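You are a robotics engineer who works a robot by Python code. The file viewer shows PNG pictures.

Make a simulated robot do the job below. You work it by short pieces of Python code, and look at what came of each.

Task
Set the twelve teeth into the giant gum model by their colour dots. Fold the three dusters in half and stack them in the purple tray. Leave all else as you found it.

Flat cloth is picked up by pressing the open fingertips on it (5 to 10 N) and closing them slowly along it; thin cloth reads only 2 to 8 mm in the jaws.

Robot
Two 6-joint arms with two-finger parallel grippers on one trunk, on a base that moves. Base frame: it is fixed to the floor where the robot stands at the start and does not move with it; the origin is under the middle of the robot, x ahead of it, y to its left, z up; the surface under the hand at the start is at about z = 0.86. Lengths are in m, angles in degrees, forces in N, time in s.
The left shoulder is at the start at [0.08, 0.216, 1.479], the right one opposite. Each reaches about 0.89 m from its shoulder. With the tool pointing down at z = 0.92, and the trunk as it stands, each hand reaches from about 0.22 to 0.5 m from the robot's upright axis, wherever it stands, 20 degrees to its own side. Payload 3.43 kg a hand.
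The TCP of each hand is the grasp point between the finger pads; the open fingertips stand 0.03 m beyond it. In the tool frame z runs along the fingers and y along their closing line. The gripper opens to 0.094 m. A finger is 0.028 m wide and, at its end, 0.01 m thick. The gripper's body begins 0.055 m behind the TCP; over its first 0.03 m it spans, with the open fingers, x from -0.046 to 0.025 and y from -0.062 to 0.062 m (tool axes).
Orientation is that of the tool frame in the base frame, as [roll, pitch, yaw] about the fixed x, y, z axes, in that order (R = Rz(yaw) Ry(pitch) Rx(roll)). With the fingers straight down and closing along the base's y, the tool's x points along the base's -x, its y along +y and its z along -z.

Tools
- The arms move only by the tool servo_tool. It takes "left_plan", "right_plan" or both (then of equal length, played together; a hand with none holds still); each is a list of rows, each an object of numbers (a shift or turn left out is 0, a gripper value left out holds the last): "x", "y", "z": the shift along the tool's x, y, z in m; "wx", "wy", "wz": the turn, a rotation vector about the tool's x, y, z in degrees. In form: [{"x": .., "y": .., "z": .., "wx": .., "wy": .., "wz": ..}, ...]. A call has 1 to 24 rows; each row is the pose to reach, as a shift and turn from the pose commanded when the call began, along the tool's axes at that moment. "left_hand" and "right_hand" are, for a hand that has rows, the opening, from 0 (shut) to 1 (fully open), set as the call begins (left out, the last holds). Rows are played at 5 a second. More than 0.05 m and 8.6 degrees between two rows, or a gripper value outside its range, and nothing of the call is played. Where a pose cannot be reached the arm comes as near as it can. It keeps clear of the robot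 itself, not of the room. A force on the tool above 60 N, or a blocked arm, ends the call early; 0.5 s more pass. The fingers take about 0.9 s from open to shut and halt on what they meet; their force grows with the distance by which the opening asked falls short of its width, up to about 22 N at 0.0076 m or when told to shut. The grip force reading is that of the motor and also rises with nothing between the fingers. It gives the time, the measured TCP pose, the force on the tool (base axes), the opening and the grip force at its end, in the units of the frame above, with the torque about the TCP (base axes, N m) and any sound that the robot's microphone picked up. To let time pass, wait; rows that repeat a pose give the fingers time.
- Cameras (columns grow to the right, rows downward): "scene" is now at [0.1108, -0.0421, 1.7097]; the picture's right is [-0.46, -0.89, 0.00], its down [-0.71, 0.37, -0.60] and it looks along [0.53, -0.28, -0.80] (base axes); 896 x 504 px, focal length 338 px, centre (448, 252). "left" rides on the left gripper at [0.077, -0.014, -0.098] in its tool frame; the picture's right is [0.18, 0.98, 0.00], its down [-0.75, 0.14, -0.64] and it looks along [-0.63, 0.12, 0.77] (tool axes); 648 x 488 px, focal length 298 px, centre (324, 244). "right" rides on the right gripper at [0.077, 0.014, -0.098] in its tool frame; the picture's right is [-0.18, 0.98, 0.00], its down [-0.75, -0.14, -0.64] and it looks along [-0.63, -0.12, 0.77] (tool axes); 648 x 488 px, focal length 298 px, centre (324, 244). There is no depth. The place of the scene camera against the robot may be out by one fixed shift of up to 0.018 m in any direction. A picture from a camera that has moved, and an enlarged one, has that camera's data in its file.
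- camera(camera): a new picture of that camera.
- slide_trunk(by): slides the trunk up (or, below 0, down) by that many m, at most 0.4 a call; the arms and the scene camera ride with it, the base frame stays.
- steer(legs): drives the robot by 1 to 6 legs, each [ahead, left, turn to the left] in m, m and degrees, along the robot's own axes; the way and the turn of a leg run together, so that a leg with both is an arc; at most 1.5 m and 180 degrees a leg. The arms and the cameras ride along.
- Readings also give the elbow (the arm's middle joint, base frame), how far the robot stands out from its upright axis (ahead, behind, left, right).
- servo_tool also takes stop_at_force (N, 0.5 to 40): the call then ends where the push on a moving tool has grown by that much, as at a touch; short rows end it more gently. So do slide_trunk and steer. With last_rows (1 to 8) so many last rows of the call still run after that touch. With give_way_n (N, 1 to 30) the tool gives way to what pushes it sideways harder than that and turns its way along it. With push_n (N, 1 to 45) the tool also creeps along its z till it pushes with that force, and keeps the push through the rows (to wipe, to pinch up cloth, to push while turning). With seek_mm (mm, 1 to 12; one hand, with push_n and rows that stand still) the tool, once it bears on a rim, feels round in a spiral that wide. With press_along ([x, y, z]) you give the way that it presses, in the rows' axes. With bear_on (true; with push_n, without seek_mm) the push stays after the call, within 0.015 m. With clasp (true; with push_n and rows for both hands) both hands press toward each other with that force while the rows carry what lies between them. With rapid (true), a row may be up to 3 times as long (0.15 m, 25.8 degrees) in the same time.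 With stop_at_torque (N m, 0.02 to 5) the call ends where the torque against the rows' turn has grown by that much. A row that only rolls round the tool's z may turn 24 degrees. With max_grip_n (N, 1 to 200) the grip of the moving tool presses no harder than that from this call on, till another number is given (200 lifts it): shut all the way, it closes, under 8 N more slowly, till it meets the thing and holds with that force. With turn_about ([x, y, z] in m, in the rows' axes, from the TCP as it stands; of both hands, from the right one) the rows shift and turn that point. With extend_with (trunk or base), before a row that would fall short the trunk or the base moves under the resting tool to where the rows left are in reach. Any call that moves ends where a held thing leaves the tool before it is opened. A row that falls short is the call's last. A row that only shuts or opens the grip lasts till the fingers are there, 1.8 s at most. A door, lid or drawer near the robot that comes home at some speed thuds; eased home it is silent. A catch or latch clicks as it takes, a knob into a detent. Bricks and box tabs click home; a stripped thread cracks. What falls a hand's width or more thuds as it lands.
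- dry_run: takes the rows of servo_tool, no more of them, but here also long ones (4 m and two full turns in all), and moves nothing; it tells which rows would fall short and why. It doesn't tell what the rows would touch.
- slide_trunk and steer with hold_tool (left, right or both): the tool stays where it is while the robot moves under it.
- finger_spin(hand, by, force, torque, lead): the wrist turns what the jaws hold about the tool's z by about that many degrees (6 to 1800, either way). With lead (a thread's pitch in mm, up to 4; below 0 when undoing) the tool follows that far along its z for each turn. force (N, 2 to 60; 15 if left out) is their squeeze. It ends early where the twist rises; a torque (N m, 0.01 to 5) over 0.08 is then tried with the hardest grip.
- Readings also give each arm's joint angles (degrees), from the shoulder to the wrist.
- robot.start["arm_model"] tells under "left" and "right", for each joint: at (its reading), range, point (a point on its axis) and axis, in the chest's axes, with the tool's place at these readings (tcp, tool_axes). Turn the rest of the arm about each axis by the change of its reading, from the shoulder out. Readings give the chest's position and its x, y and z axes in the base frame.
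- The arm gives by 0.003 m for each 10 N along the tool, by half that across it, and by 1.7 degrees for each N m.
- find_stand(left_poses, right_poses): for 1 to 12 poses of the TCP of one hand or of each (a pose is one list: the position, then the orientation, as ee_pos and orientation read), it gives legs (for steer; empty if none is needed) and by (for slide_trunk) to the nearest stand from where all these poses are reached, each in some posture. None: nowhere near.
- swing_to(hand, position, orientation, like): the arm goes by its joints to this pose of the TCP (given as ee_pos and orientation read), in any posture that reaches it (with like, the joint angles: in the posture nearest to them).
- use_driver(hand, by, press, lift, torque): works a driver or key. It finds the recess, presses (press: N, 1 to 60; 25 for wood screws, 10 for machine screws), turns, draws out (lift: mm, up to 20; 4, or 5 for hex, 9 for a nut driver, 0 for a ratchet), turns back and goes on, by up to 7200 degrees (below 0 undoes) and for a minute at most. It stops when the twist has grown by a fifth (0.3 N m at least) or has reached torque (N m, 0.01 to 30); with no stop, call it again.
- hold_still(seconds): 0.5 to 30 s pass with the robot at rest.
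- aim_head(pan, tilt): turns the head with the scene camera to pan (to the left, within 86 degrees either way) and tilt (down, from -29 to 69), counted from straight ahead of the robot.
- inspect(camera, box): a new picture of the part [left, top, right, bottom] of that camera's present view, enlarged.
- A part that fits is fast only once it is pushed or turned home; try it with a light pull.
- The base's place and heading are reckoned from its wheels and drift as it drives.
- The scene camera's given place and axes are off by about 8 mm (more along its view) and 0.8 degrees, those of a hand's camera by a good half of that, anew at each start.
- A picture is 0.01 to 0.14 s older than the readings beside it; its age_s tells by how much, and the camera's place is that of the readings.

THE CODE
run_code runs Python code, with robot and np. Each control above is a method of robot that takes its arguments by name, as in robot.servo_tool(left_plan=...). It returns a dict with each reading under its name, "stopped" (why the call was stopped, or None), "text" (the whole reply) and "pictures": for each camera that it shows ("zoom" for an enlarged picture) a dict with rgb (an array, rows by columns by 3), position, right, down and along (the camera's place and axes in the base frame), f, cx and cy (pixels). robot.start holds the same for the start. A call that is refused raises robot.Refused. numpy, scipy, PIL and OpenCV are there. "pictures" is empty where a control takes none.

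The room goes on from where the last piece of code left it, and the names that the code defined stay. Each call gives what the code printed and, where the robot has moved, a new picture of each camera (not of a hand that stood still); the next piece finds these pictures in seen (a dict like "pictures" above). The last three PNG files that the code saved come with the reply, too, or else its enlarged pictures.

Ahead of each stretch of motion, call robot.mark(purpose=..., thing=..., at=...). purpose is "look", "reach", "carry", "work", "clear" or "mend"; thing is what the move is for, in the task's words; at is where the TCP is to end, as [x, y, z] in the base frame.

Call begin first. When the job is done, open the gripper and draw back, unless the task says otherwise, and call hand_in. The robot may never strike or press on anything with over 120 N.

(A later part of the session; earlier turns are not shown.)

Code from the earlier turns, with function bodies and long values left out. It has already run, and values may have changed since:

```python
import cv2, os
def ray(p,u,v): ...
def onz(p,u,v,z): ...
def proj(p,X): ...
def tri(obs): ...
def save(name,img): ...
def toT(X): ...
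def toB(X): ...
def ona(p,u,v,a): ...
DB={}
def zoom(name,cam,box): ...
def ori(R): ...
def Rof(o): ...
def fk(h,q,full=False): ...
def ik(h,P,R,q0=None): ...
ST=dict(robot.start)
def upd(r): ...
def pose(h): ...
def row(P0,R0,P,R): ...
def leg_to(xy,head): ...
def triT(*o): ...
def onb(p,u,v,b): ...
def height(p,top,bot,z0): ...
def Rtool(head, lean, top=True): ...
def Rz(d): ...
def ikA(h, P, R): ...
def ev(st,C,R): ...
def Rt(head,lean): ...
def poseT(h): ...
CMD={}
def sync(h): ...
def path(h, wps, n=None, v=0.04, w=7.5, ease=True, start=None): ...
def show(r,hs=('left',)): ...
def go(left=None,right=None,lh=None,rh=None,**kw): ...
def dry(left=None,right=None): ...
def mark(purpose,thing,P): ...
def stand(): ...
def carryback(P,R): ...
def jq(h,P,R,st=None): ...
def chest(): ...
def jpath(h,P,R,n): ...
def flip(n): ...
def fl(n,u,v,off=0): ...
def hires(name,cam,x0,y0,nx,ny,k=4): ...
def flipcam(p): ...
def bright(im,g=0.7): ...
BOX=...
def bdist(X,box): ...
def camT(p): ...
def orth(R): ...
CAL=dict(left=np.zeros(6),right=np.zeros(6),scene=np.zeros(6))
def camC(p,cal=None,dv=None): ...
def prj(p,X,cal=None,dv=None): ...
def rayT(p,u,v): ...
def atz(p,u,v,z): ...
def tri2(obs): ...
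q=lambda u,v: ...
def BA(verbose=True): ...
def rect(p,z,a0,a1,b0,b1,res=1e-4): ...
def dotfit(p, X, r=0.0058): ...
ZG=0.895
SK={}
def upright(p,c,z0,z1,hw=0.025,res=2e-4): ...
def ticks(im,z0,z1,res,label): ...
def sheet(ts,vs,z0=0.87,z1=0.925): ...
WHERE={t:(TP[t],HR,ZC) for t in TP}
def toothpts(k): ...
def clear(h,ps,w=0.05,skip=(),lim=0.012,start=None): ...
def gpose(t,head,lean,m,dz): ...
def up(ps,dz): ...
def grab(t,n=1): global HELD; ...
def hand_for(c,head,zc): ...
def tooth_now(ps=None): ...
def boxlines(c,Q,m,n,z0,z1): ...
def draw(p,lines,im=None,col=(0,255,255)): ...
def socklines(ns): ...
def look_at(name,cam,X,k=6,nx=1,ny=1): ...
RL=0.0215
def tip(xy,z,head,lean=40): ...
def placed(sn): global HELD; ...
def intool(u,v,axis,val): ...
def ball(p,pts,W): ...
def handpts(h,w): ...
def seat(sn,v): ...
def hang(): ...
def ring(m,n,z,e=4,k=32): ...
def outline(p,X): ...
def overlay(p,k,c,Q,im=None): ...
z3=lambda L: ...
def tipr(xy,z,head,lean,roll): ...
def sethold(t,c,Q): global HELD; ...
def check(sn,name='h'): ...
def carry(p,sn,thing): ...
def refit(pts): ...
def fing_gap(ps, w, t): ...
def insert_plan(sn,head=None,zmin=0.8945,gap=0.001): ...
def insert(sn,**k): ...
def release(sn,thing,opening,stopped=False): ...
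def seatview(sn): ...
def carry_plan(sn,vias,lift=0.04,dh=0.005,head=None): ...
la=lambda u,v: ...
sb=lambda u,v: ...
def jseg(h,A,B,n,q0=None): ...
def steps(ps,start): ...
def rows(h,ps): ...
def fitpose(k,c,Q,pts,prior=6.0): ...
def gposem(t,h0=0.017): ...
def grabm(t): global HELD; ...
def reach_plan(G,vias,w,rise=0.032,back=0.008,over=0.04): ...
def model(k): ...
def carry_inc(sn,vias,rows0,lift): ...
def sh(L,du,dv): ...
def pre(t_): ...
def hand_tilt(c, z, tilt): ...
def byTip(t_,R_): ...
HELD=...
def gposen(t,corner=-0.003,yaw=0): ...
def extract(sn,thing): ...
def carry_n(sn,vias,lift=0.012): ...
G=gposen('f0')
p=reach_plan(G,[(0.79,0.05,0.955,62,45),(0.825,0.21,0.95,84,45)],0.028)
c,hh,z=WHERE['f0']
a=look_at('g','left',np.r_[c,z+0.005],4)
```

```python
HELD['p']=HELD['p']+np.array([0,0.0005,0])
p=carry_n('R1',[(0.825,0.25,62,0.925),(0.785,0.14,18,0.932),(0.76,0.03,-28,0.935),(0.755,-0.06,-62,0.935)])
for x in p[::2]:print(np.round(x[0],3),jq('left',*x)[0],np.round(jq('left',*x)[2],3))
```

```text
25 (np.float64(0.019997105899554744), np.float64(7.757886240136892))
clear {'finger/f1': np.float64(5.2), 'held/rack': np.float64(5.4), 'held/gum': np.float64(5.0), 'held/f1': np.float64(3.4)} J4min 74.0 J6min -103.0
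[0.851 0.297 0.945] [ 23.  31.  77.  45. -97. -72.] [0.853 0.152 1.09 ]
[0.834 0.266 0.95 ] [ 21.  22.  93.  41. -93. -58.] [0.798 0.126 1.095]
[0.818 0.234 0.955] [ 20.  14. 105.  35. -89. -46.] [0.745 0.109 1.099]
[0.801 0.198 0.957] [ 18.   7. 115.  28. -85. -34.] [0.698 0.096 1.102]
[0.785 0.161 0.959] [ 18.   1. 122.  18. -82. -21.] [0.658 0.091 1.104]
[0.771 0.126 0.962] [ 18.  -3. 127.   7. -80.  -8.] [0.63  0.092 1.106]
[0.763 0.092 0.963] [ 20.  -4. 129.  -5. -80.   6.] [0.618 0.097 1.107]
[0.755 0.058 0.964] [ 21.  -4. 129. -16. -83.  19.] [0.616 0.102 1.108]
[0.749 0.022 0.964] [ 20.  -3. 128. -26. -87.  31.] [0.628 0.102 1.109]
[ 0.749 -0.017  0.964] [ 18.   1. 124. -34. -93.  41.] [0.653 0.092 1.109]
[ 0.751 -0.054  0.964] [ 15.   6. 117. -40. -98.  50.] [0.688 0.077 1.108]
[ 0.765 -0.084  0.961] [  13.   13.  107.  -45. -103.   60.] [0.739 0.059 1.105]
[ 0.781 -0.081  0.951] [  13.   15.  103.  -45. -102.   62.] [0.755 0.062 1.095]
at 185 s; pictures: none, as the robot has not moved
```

```python
def carry_n(sn,vias,lift=0.012,w=7.8,v=0.034):
    s=SK[sn];ZH=ZG+RL+0.004;B0=CMD['left']
    nb=np.array([-np.sin(np.radians(s['h'])),np.cos(np.radians(s['h']))]);nb*=-np.sign(nb[0])
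    wp=[up(B0,lift)]+[hand_for(x[:2],x[2],x[3]) for x in vias]+[hand_for(s['c']+nb*0.016,s['h'],ZH+0.011),hand_for(s['c']+nb*0.001,s['h'],ZH+0.008)]
    p=path('left',wp,v=v,w=w)+[hand_for(s['c'],s['h'],ZH+0.001)]
    print(len(p),steps(p,B0));clear('left',p,0.013,lim=0.012);return p
p=carry_n('R1',[(0.825,0.25,62,0.925),(0.785,0.14,18,0.932),(0.76,0.03,-28,0.935),(0.755,-0.06,-62,0.935)],w=8.25)
if len(p)<=24 and steps(p,CMD['left'])[1]<8.55:
    t=robot.dry_run(left_plan=rows('left',p))['text'];print(t)
    if t.startswith('every row'):carry(p,'R1','white incisor')
```

```text
24 (np.float64(0.020948395476777428), np.float64(8.126939460067382))
clear {'finger/f1': np.float64(5.2), 'held/rack': np.float64(5.4), 'held/gum': np.float64(5.0), 'held/f1': np.float64(3.4)} J4min 74.0 J6min -103.0
every row is in reach
t 190.2 stopped None
left T [ 0.781  -0.0805  0.9511] err [0.2 0.2 0.4] [ 0.01 -0.07  0.14] F [-2.7  1.1  3.1] w 0.0122 gf 6.9 q [13.5, 15.0, 0.0, 103.0, 45.1, -101.8, -62.1]
["left joints allow a turn about the tool's z of: [110.0, -230.0]"]
tooth at [ 0.7837 -0.092   0.9219] socket [ 0.7834 -0.0923] root over gum mm 5.4
at 190 s; pictures: scene, left, a.png, b.png
```

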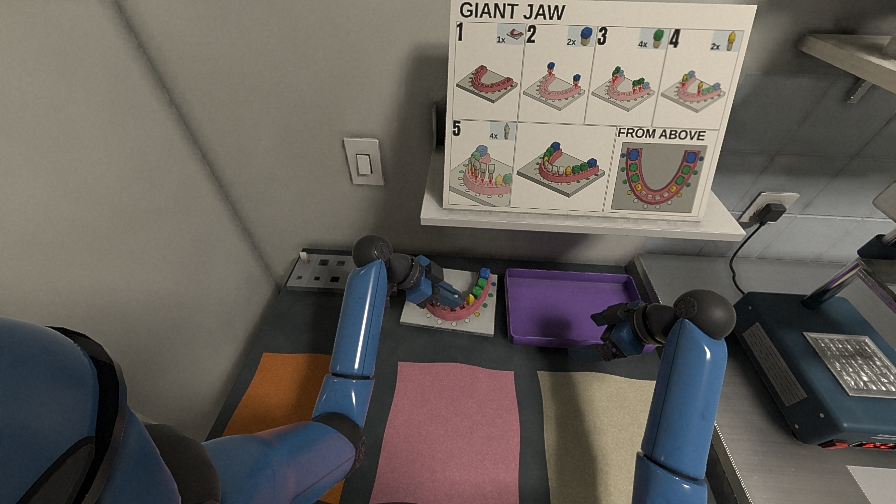

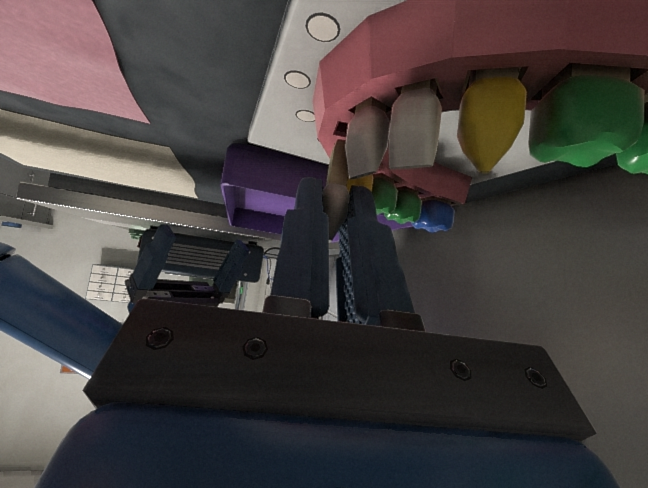

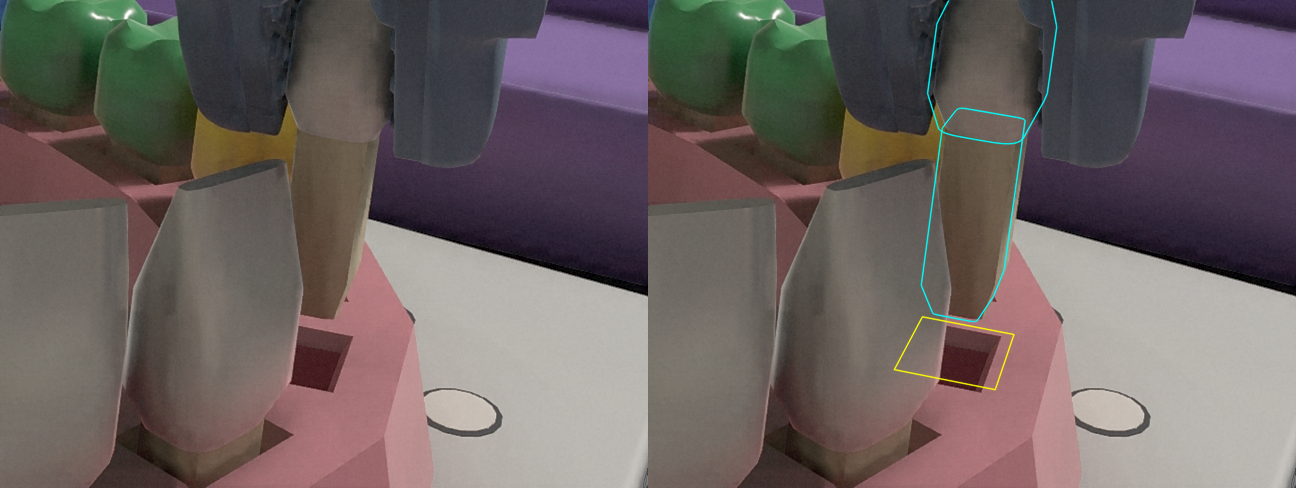

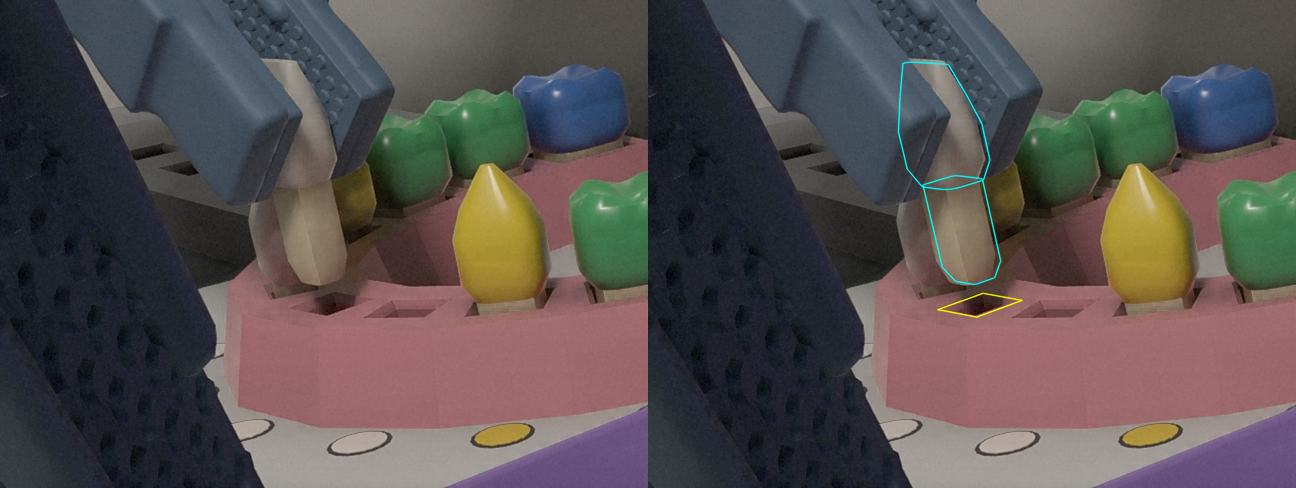

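```python
HELD['p']=HELD['p']+np.array([0,-0.0014,0])
r=insert('R1');check('R1')
```

```text
ends 7.2 mm over the floor {'f1': 0.7, 'b4': 14.3, 'x': 7.2}
t 191.6 stopped None
left T [ 0.7819 -0.0797  0.9337] err [-0.3  0.7  2.1] [ 0.03 -0.14  0.11] F [-0.4  0.   6.1] w 0.0122 gf 7.0 q [13.6, 14.2, 0.0, 100.8, 44.7, -99.6, -64.3]
["left joints allow a turn about the tool's z of: [100.0, -230.0]"]
tooth [ 0.7832 -0.0915  0.9045]
tooth at [ 0.7832 -0.0915  0.9045] socket [ 0.7834 -0.0923] root over gum mm -12.0
at 192 s; pictures: scene, left, a.png, b.png
```

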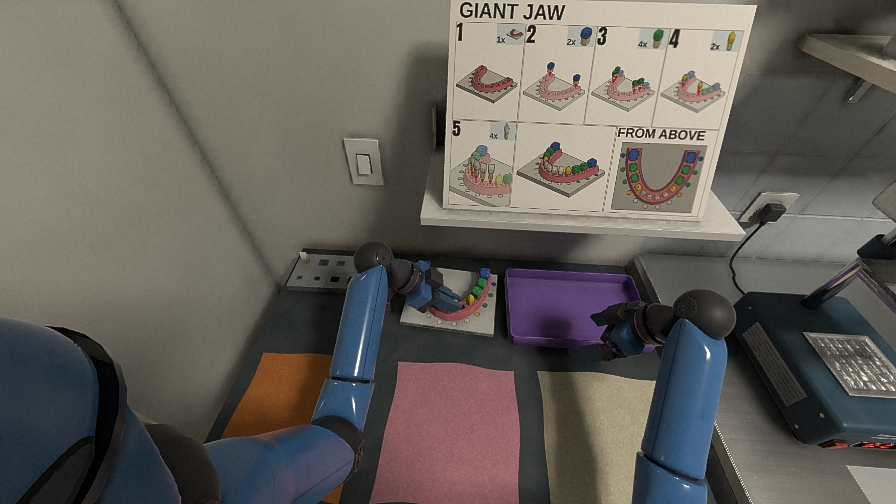

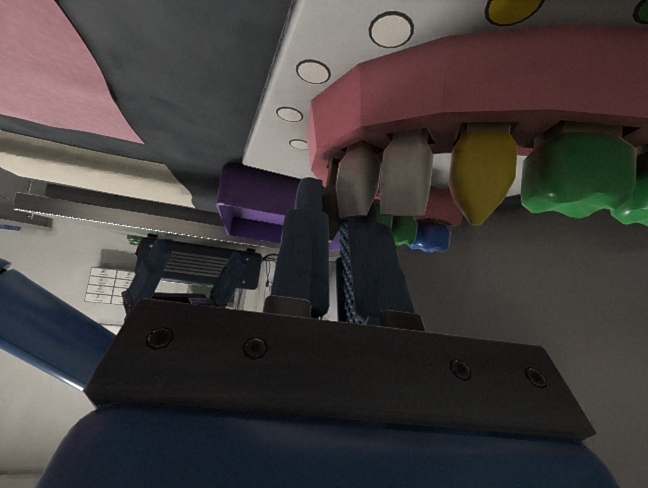

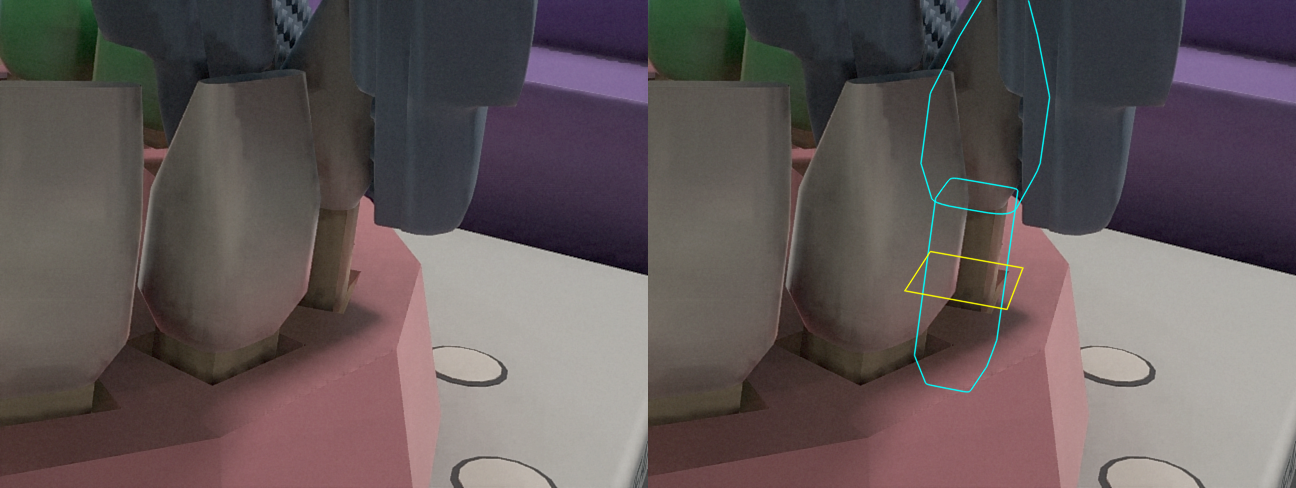

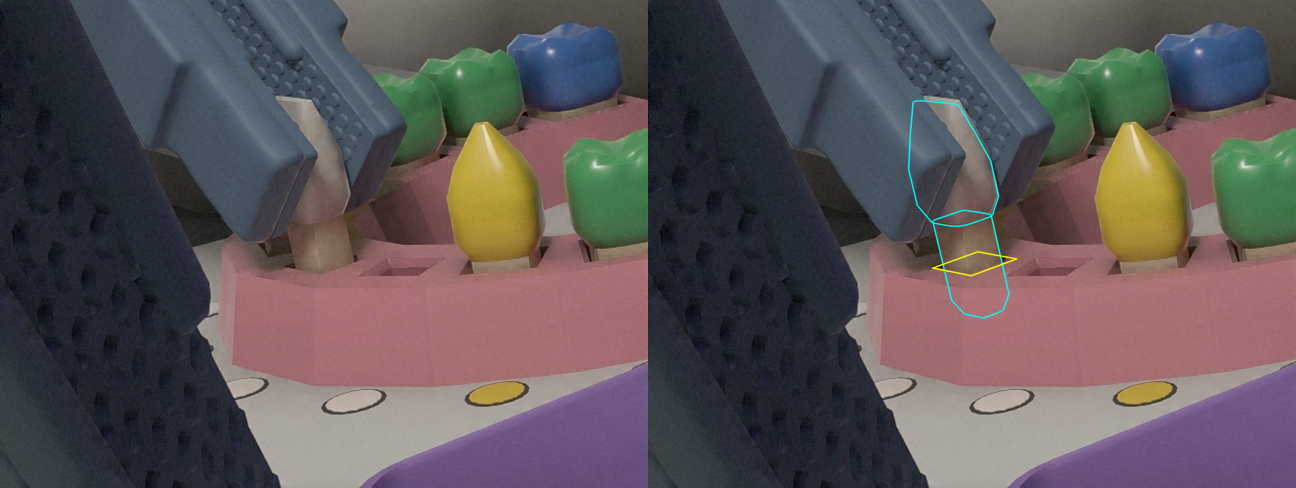

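```python
mark('clear','white incisor',CMD['left'][0]+[0,0,0.03]);go([up(CMD['left'],0.0025)],lh=0.2);placed('R1');seatview('R1')
```

```text
t 192.5 stopped None
left T [ 0.7822 -0.0798  0.9346] err [0.  0.7 0.5] [ 0.03 -0.14  0.11] F [-0.4 -0.2  2.4] w 0.0194 gf 0.1 q [13.6, 14.3, 0.0, 100.9, 44.7, -99.8, -64.2]
["left joints allow a turn about the tool's z of: [100.0, -230.0]"]
at 192 s; pictures: scene, left, c.png
```

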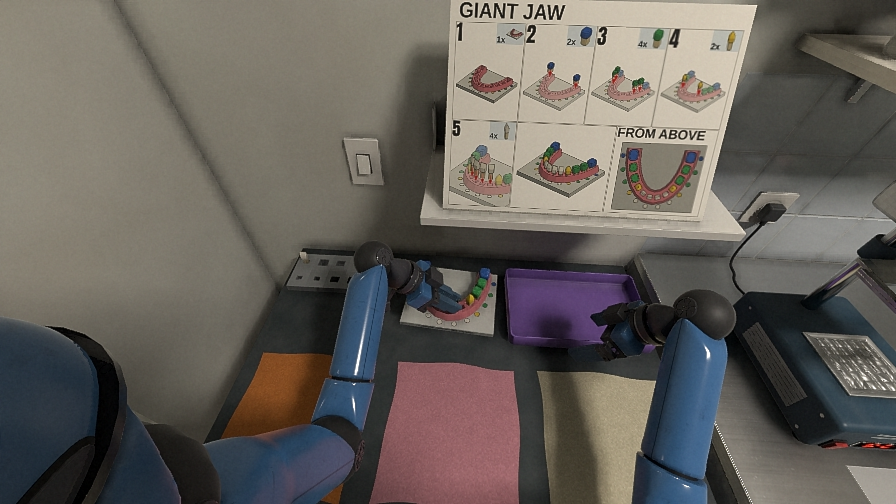

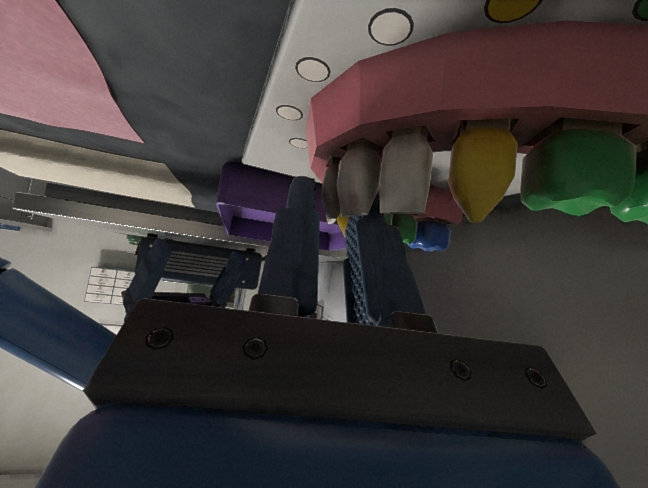

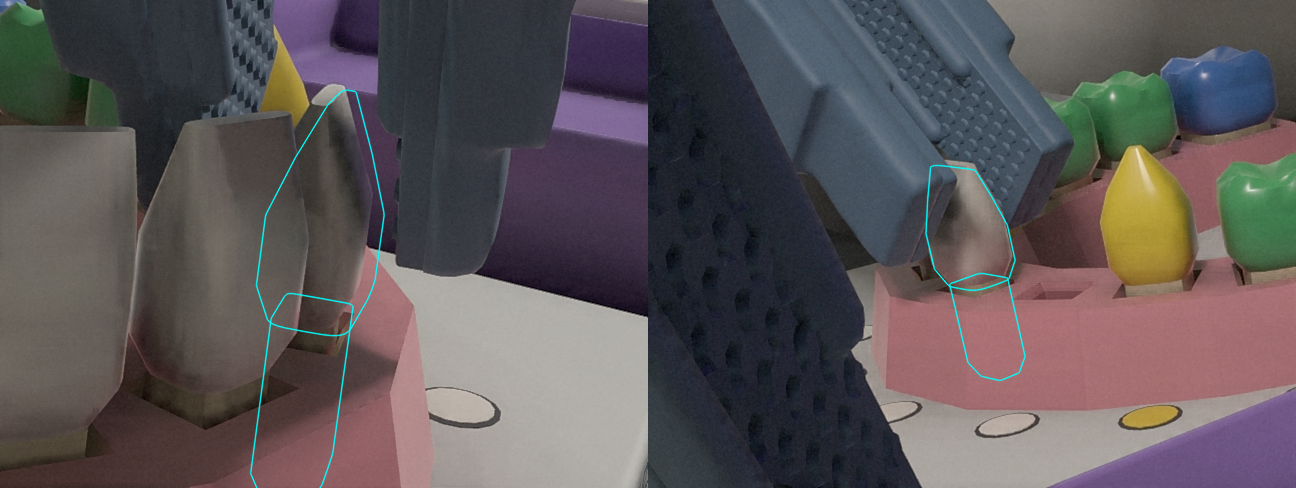

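```python
G=gposen('b0',yaw=-3);print(G[0],jq('left',*G))
P,R=CMD['left'];d=R[:,2]*[1,1,0];d/=np.linalg.norm(d)
r0=[(P+[0,0,0.012]-d*0.003,R),(P+[0,0,0.032]-d*0.008,Rz(5)@R)]
wp=[tip((0.775,0.02),0.955,-30,45),tip((0.80,0.14),0.955,20,45),tip((0.86,0.26),0.95,65,45),up(G,0.035)]
p=r0+path('left',wp,start=r0[1],w=8.2)
p2=[up(G,0.02),up(G,0.007),G]
print(len(p),steps(p,CMD['left']));clear('left',p+p2,0.028,lim=0.03)
print(BOX)
```

```text
[0.9079 0.3023 0.916 ] (array([ 23.,  41.,  54.,  44., -87., -80.]), array([0.5901, 0.1113, 1.071 ]), array([0.9064, 0.1573, 1.061 ]))
24 (np.float64(0.02760287017937357), np.float64(7.817574404712589))
clear {'finger/table': np.float64(22.9), 'finger/rack': np.float64(4.9), 'finger/plate': np.float64(30.0), 'finger/gum': np.float64(11.0), 'finger/f0': np.float64(6.3), 'finger/f1': np.float64(3.3), 'finger/f2': np.float64(27.9), 'finger/b0': np.float64(7.1), 'finger/b4': np.float64(10.0), 'finger/f4': np.float64(12.9), 'finger/x': np.float64(6.7), 'body/wall': np.float64(19.2), 'wrist/wall': np.float64(28.6), 'wrist/switch': np.float64(16.6), 'forearm/wall': np.float64(26.6), 'forearm/switch': np.float64(14.6)} J4min 54.0 J6min -101.0
{'shelf': ((0.742, -0.57, 1.18), (1.0, -0.03, 1.6)), 'wall': ((0.975, -1, 0), (1.2, 1, 2)), 'lwall': ((0.48, 0.5, 0), (1.2, 0.7, 2)), 'table': ((0.365, -0.6, 0.8), (1.0, 0.38, 0.862)), 'rack': ((0.822, 0.05, 0.86), (0.948, 0.342, 0.88)), 'plate': ((0.74, -0.2, 0.86), (0.925, 0.035, 0.876)), 'gum': ((0.768, -0.18, 0.86), (0.916, 0.002, 0.895)), 'tray': ((0.725, -0.57, 0.86), (0.955, -0.215, 0.905)), 'switch': ((0.963, 0.085, 1.09), (1.0, 0.168, 1.21))}
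at 192 s; pictures: none, as the robot has not moved
```

```python
t=robot.dry_run(left_plan=rows('left',p))['text'];print(t)
if t.startswith('every row'):
    mark('reach','white incisor',G[0]);r=go(p,lh=0.3)
    if not r['stopped']:
        r=go(p2)
        c,hh,z=WHERE['b0'];a=look_at('g','left',np.r_[c,z+0.005],4)
        save('a.png',np.hstack([bright(a['rgb'],.55),overlay(a,'W',np.r_[c,z],Rz(hh),np.ascontiguousarray(bright(a['rgb'],.55)))]))
```

```text
every row is in reach
t 197.7 stopped None
left T [0.9077 0.303  0.9517] err [-0.1  0.7  0.7] [-0.1   0.07  0.17] F [-0.4  0.6 -2.3] w 0.0282 gf 0.0 q [23.3, 41.2, 0.0, 59.9, -44.3, -91.8, 75.9]
["left joints allow a turn about the tool's z of: [240.0, -90.0]"]
t 198.9 stopped None
left T [0.908  0.303  0.9166] err [0.1 0.7 0.6] [-0.1   0.07  0.07] F [-0.4  1.1  0.1] w 0.0282 gf 0.1 q [23.3, 41.0, 0.0, 54.2, -44.2, -87.4, 80.0]
["left joints allow a turn about the tool's z of: [250.0, -90.0]"]
at 199 s; pictures: scene, left, a.png
```

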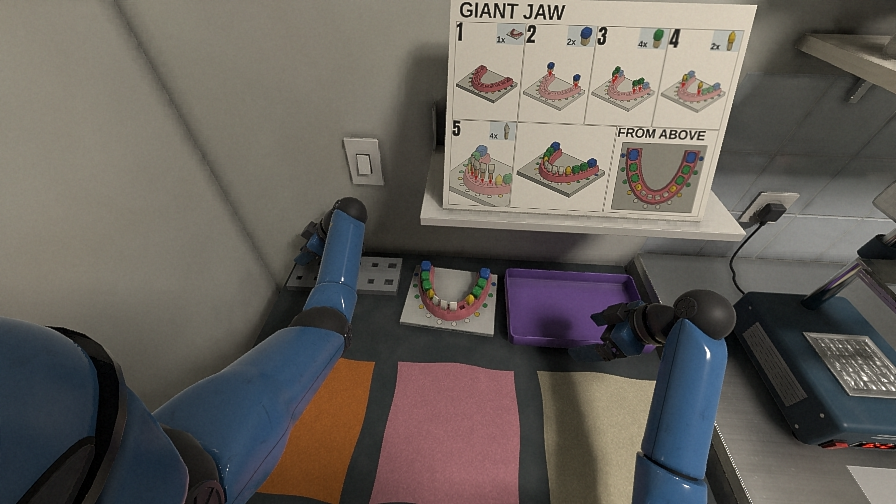

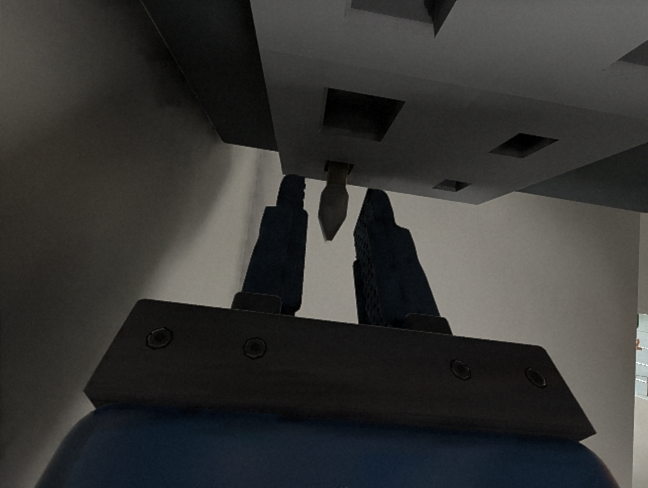

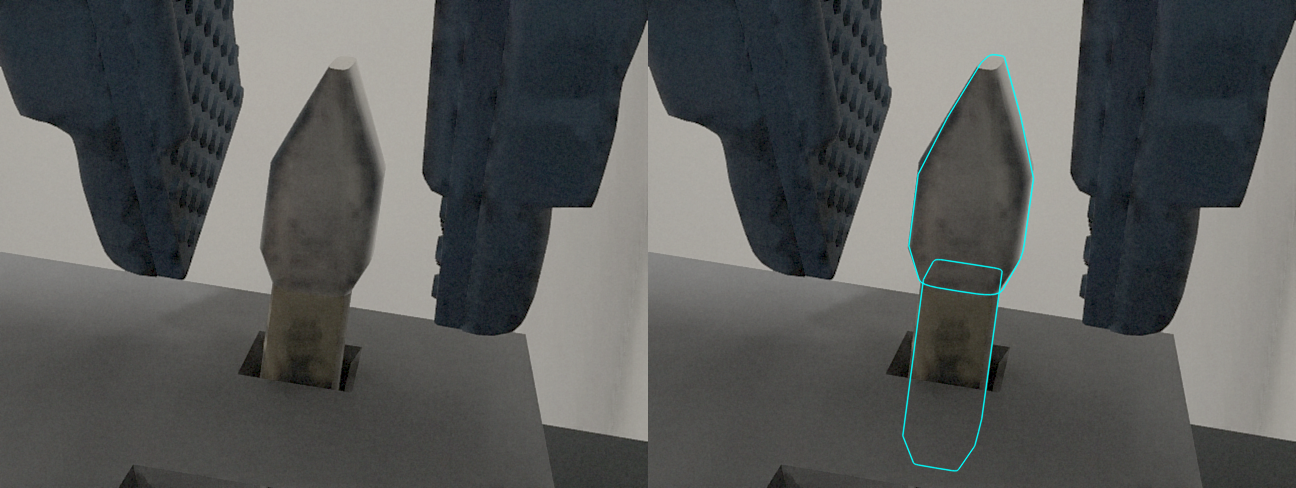

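```python
grab('b0')
if 0.010<ST['left_gripper_width']<0.0145:
    extract('R2','white incisor')
    p=carry_n('R2',[(0.87,0.25,60,0.925),(0.805,0.14,18,0.932),(0.765,0.02,-22,0.935),(0.757,-0.08,-48,0.935)],w=7.9)
    dry(p)
```

```text
t 200.7 stopped None
left T [0.9078 0.3028 0.9169] err [-0.   0.5  0.9] [-0.1   0.14  0.04] F [-0.6  1.2 -1.1] w 0.0122 gf 6.7 q [23.3, 41.0, 0.0, 54.2, -44.3, -87.5, 79.9]
["left joints allow a turn about the tool's z of: [250.0, -90.0]"]
held [0.0125 0.     0.0291] side offset mm -0.1
t 202.8 stopped None
left T [0.9088 0.3025 0.9337] err [0.9 0.2 0.7] [-0.1   0.07 -0.03] F [-0.7  0.  -2.4] w 0.0122 gf 6.6 q [23.3, 41.1, 0.0, 56.9, -44.2, -89.5, 78.0]
["left joints allow a turn about the tool's z of: [250.0, -90.0]"]
22 (np.float64(0.032869878266021474), np.float64(7.720388608211384))
clear {'finger/f0': np.float64(5.6), 'finger/f1': np.float64(10.0), 'finger/b4': np.float64(5.7), 'held/rack': np.float64(5.2), 'held/gum': np.float64(5.0), 'held/f0': np.float64(3.7), 'held/f1': np.float64(8.3), 'held/b4': np.float64(4.1)} J4min 58.0 J6min -91.0
every row is in reach
at 203 s; pictures: scene, left, a.png
```

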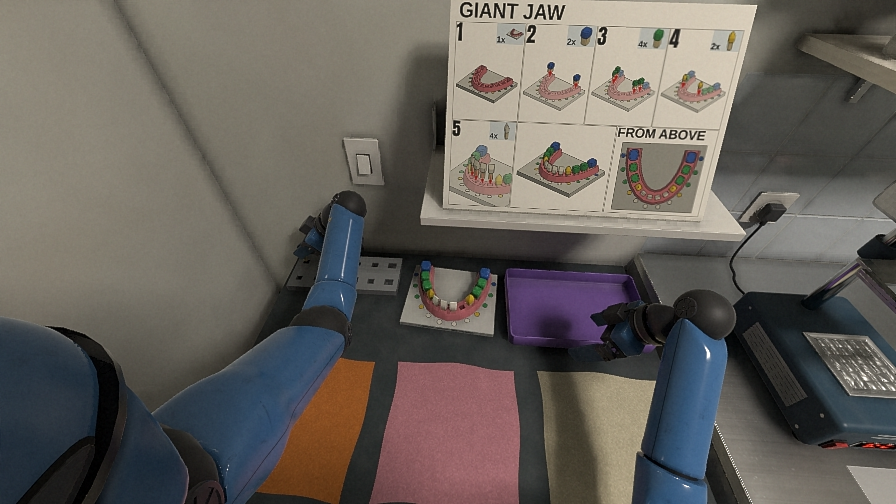

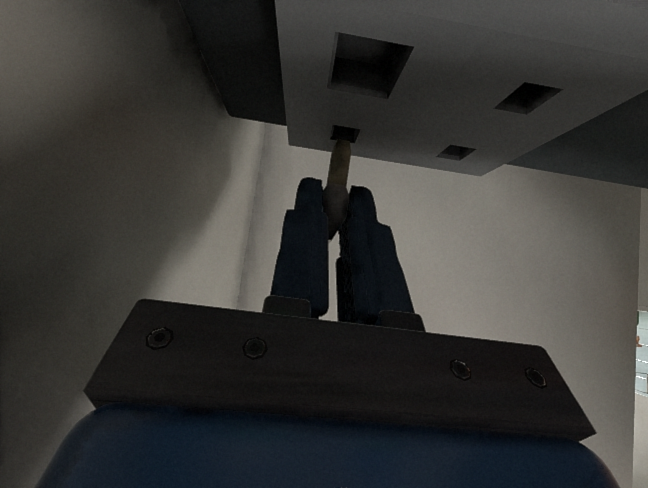

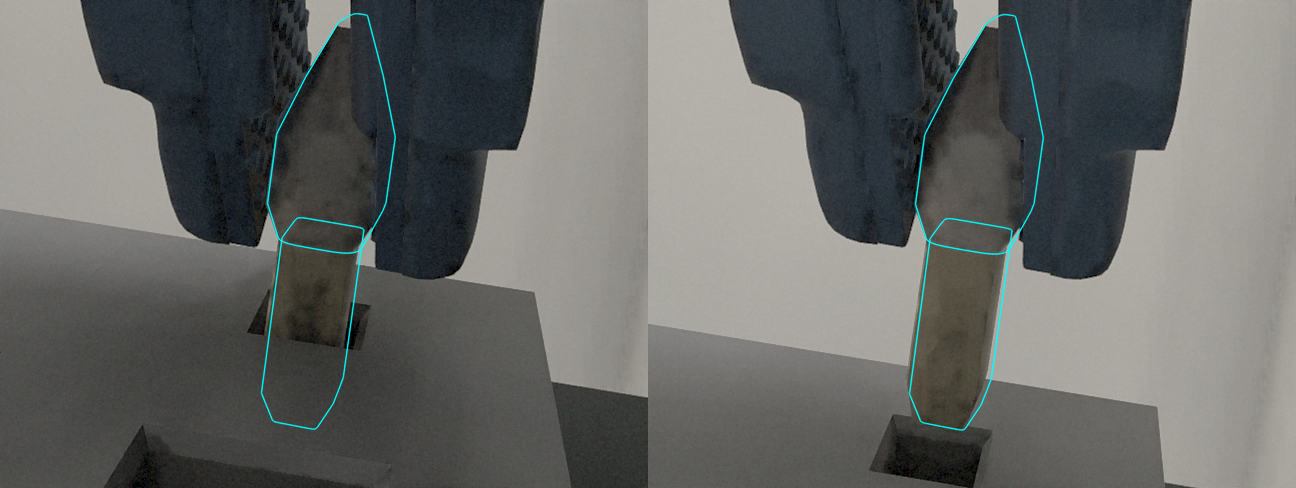

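```python
HELD['p']=HELD['p']+np.array([0,-0.0006,0])
p=carry_n('R2',[(0.87,0.25,60,0.925),(0.805,0.14,18,0.932),(0.765,0.02,-22,0.935),(0.757,-0.08,-48,0.935)],w=7.9)
carry(p,'R2','white incisor')
```

```text
22 (np.float64(0.03287688067828362), np.float64(7.721486951341011))
clear {'finger/f0': np.float64(5.5), 'finger/f1': np.float64(9.9), 'finger/b4': np.float64(5.5), 'held/rack': np.float64(5.2), 'held/gum': np.float64(5.0), 'held/f0': np.float64(3.7), 'held/f1': np.float64(8.3), 'held/b4': np.float64(4.1)} J4min 58.0 J6min -91.0
t 207.5 stopped None
left T [ 0.7859 -0.1018  0.952 ] err [0.1 0.3 1.1] [ 0.25 -0.01 -0.11] F [0.1 0.8 2.6] w 0.0122 gf 6.8 q [6.9, 8.8, 0.0, 111.9, 32.2, -88.1, -40.8]
["left joints allow a turn about the tool's z of: [130.0, -210.0]"]
tooth at [ 0.7917 -0.1118  0.9226] socket [ 0.7916 -0.1123] root over gum mm 6.1
at 208 s; pictures: scene, left, a.png, b.png
```

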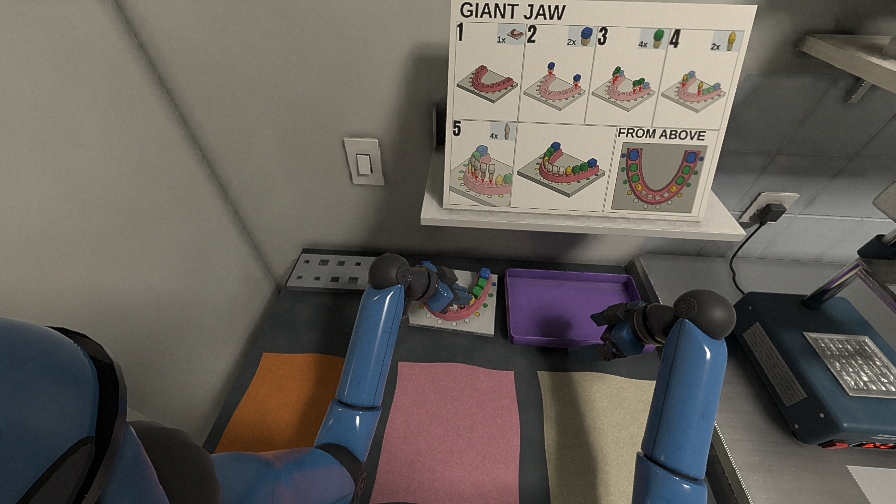

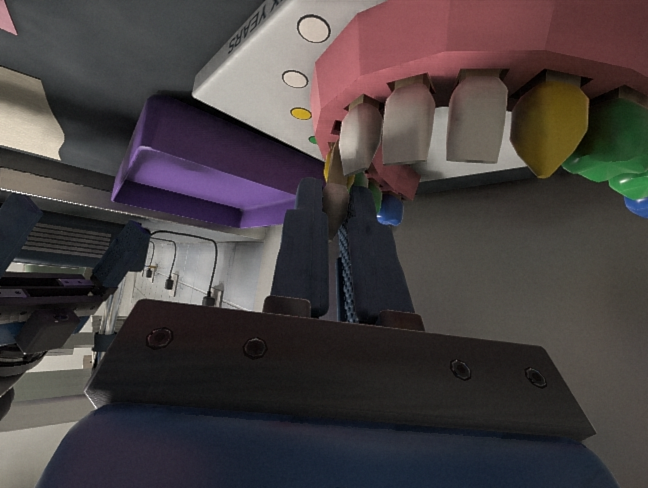

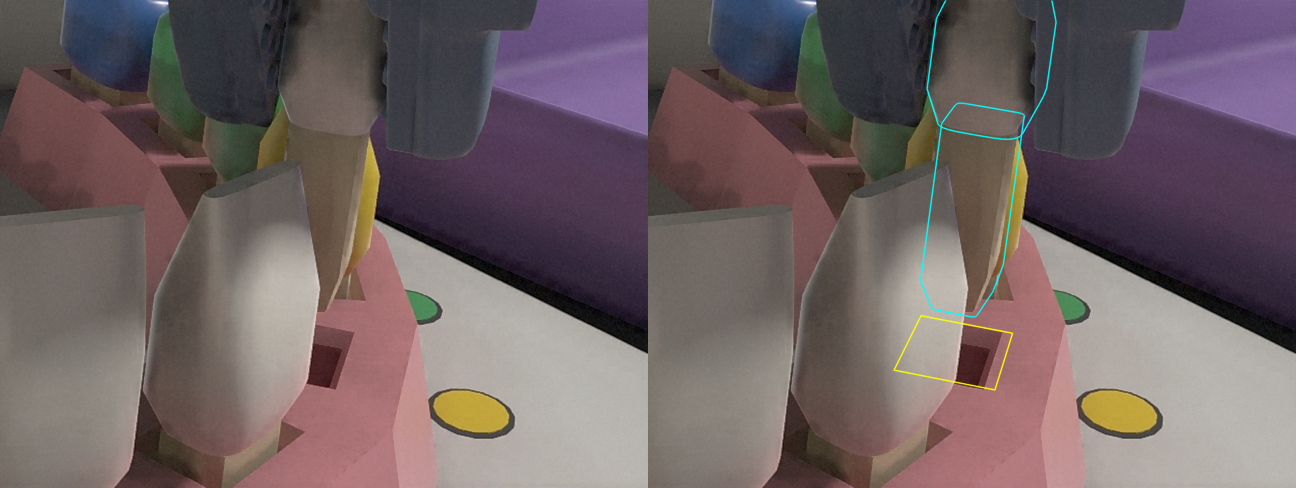

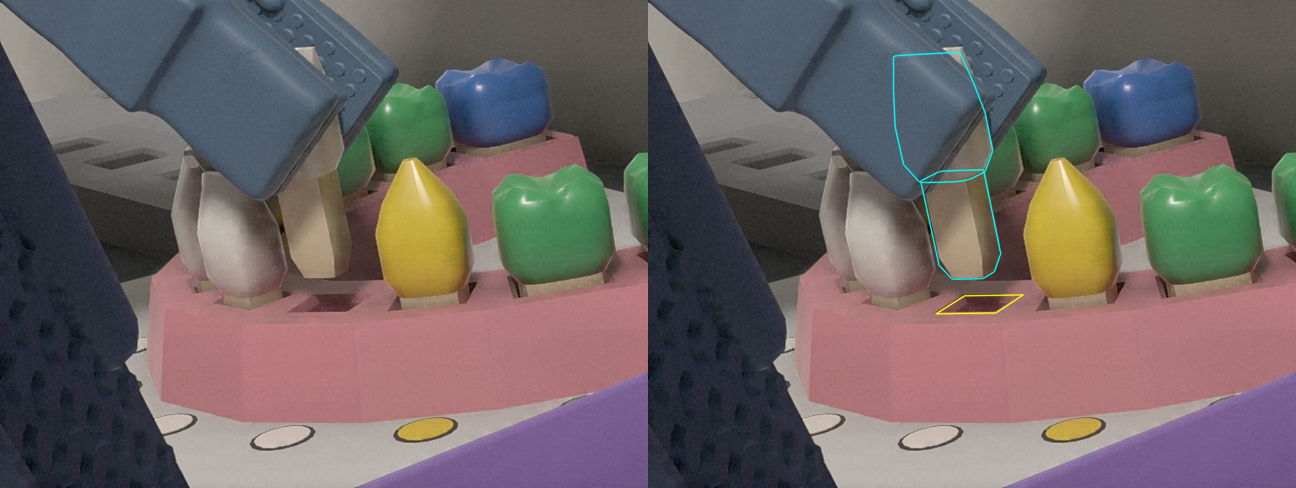

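```python
HELD['p']=HELD['p']+np.array([0,-0.0006,0])
pp=insert_plan('R2');pp[-1]=up(pp[-1],0.001)
r=go(pp,stop_at_force=9);check('R2')
```

```text
ends 7.5 mm over the floor {'f0': 1.9, 'f1': 7.6, 'f2': 17.5, 'b4': 0.8}
t 208.9 stopped None
left T [ 0.7865 -0.1015  0.934 ] err [0.3 0.3 0.9] [ 0.25 -0.01 -0.11] F [-1.   0.4  2.9] w 0.0122 gf 6.3 q [7.0, 7.7, 0.0, 109.8, 32.2, -85.4, -42.5]
["left joints allow a turn about the tool's z of: [130.0, -210.0]"]
tooth at [ 0.7918 -0.1119  0.9046] socket [ 0.7916 -0.1123] root over gum mm -11.9
at 209 s; pictures: scene, left, a.png, b.png
```

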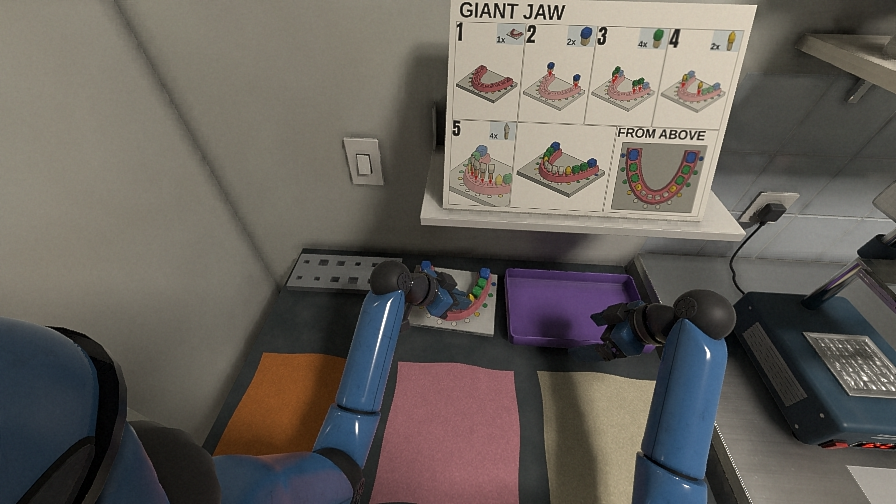

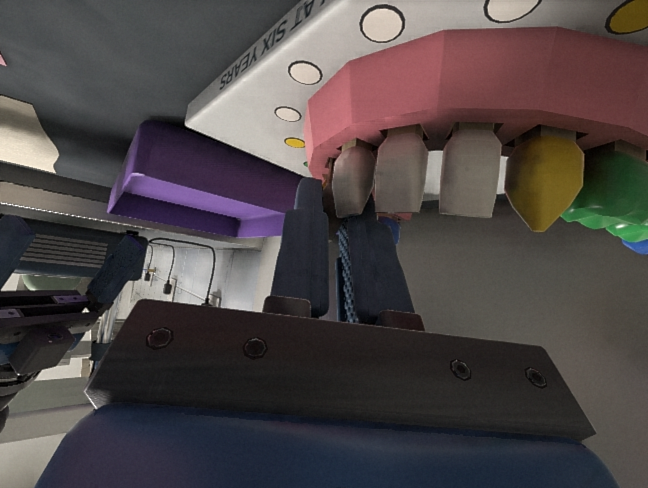

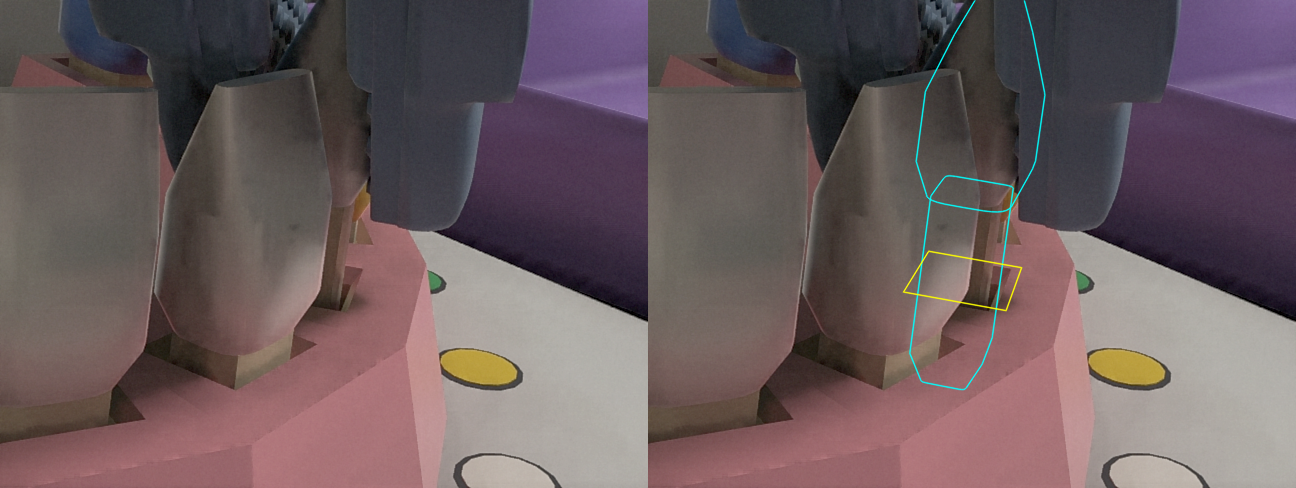

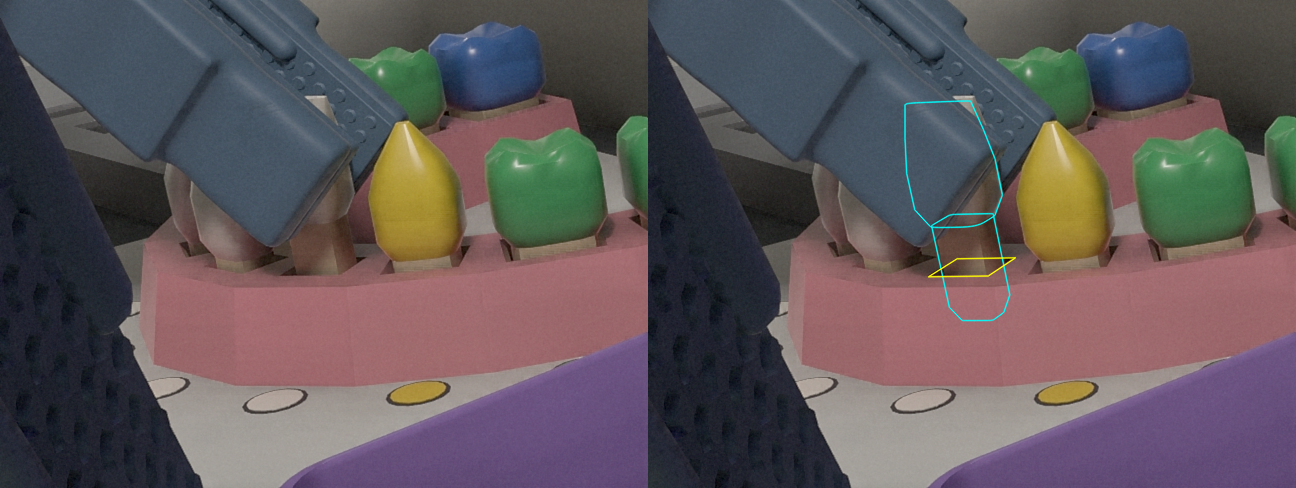

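```python
release('R2','white incisor',0.2);seatview('R2')
```

```text
t 209.7 stopped None
left T [ 0.7869 -0.1016  0.9336] err [0.7 0.1 0.5] [ 0.25 -0.01 -0.01] F [-0.1  0.3  2.4] w 0.0184 gf 0.0 q [7.0, 7.8, 0.0, 109.7, 32.2, -85.3, -42.5]
["left joints allow a turn about the tool's z of: [130.0, -210.0]"]
at 210 s; pictures: scene, left, c.png
```

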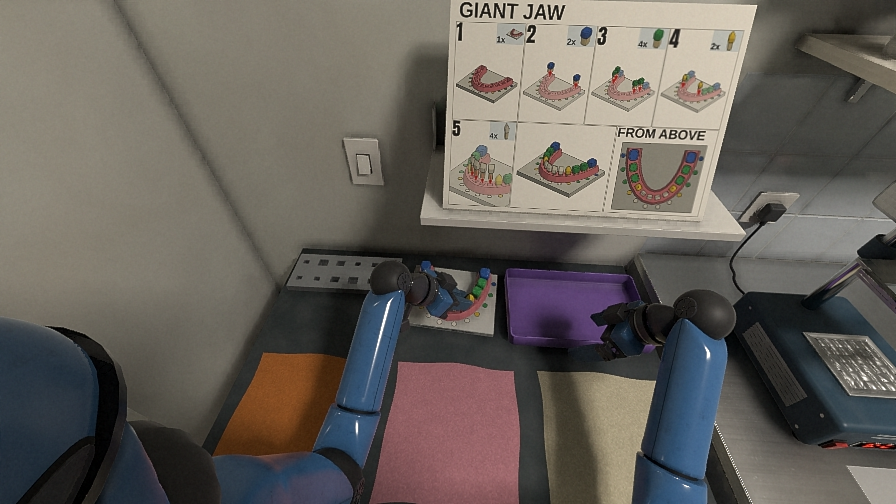

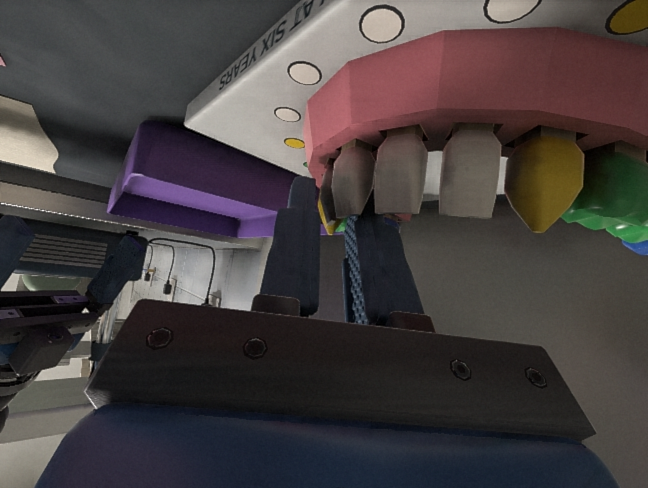

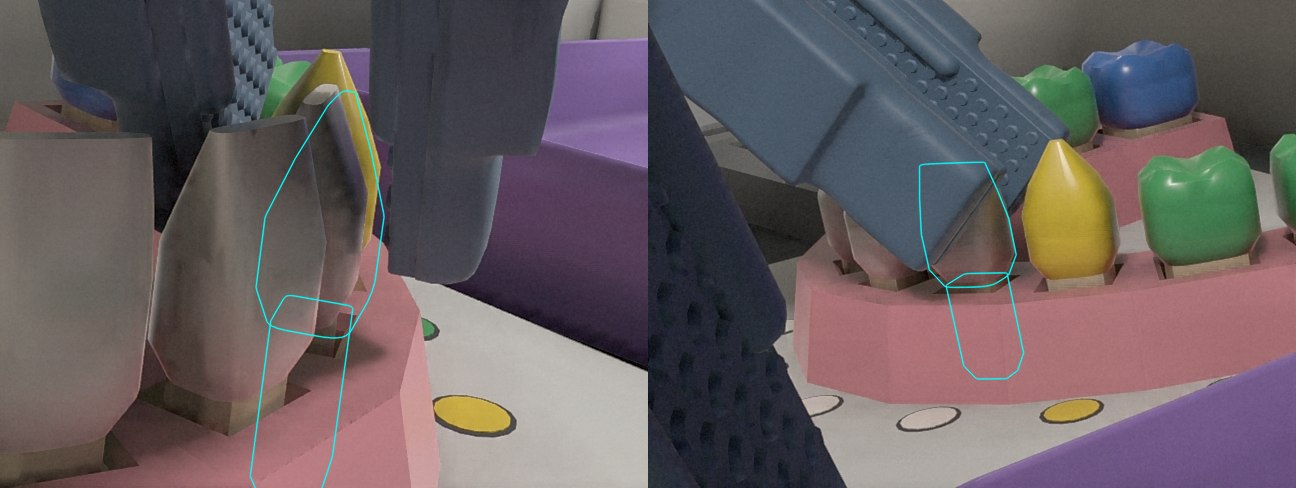

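```python
def grid(im,a0,a1,b0,b1,res,step=0.05):
    im=np.ascontiguousarray(im)
    for a in np.arange(np.ceil(a0/step)*step,a1,step):
        y=int((a1-a)/res);cv2.line(im,(0,y),(im.shape[1],y),(0,255,255),1);cv2.putText(im,'%.2f'%a,(2,y-2),0,0.4,(255,255,0),1)
    for b in np.arange(np.ceil(b0/step)*step,b1,step):
        x=int((b1-b)/res);cv2.line(im,(x,0),(x,im.shape[0]),(0,255,255),1);cv2.putText(im,'%.2f'%b,(x+2,12),0,0.4,(255,255,0),1)
    return im
def plan(p,z,a0,a1,b0,b1,res=1e-3,step=0.05,g=0.7):
    im=bright(rect(p,z,a0,a1,b0,b1,res),g);return cv2.addWeighted(grid(im.copy(),a0,a1,b0,b1,res,step),.4,np.ascontiguousarray(im),.6,0)
save('a.png',plan(DB['s0_all'],0.863,0.3,1.0,-0.8,0.45))
save('b.png',plan(DB['s1_all'],0.863,0.3,1.0,-0.8,0.45))
save('c.png',bright(cv2.resize(DB['s0_all']['rgb'],(1344,756),interpolation=cv2.INTER_AREA),.6))
print(DB['s0_all']['rgb'].shape,DB['s1_all']['rgb'].shape,DB['s2_all']['rgb'].shape, CAL)
print(robot.start['arm_model']['left'])
```

```text
(504, 896, 3) (504, 896, 3) (504, 896, 3) {'left': array([ 0.0026,  0.0046, -0.0002, -0.0001,  0.0008, -0.0058]), 'right': array([ 0.0056,  0.0021,  0.0047, -0.0089,  0.0004,  0.002 ]), 'scene': array([-0.0024, -0.001 ,  0.0071,  0.0016,  0.0094, -0.0153])}
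{'at': [-35.41, 34.61, 0.0, 78.54, 0.02, -113.13, 35.45], 'range': [[-107.0, 107.0], [-66.0, 124.0], [0.0, 0.0], [2.0, 147.0], [-164.0, 164.0], [-115.0, 115.0], [-172.0, 172.0]], 'point': [[0.0797, 0.2158, 0.1021], [0.0797, 0.2158, 0.0002], [0.1301, 0.18, -0.0893], [0.2724, 0.0788, -0.277], [0.3604, 0.0162, -0.2711], [0.5222, -0.0988, -0.1861], [0.5222, -0.0988, -0.2561]], 'axis': [[-0.0002, 0.0001, 1.0], [-0.5794, -0.815, 0.0], [0.0, 0.0, 0.0], [-0.5794, -0.815, 0.0], [-0.7493, 0.5327, -0.3934], [-0.5795, -0.8149, 0.0003], [-0.0003, 0.0006, 1.0]], 'slides': [False, False, False, False, False, False, False], 'tcp': [0.5223, -0.0989, -0.3911], 'tool_axes': [[-1.0, -0.0005, -0.0003], [-0.0005, 1.0, -0.0006], [0.0003, -0.0006, -1.0]]}
at 210 s; pictures: a.png, b.png, c.png
```

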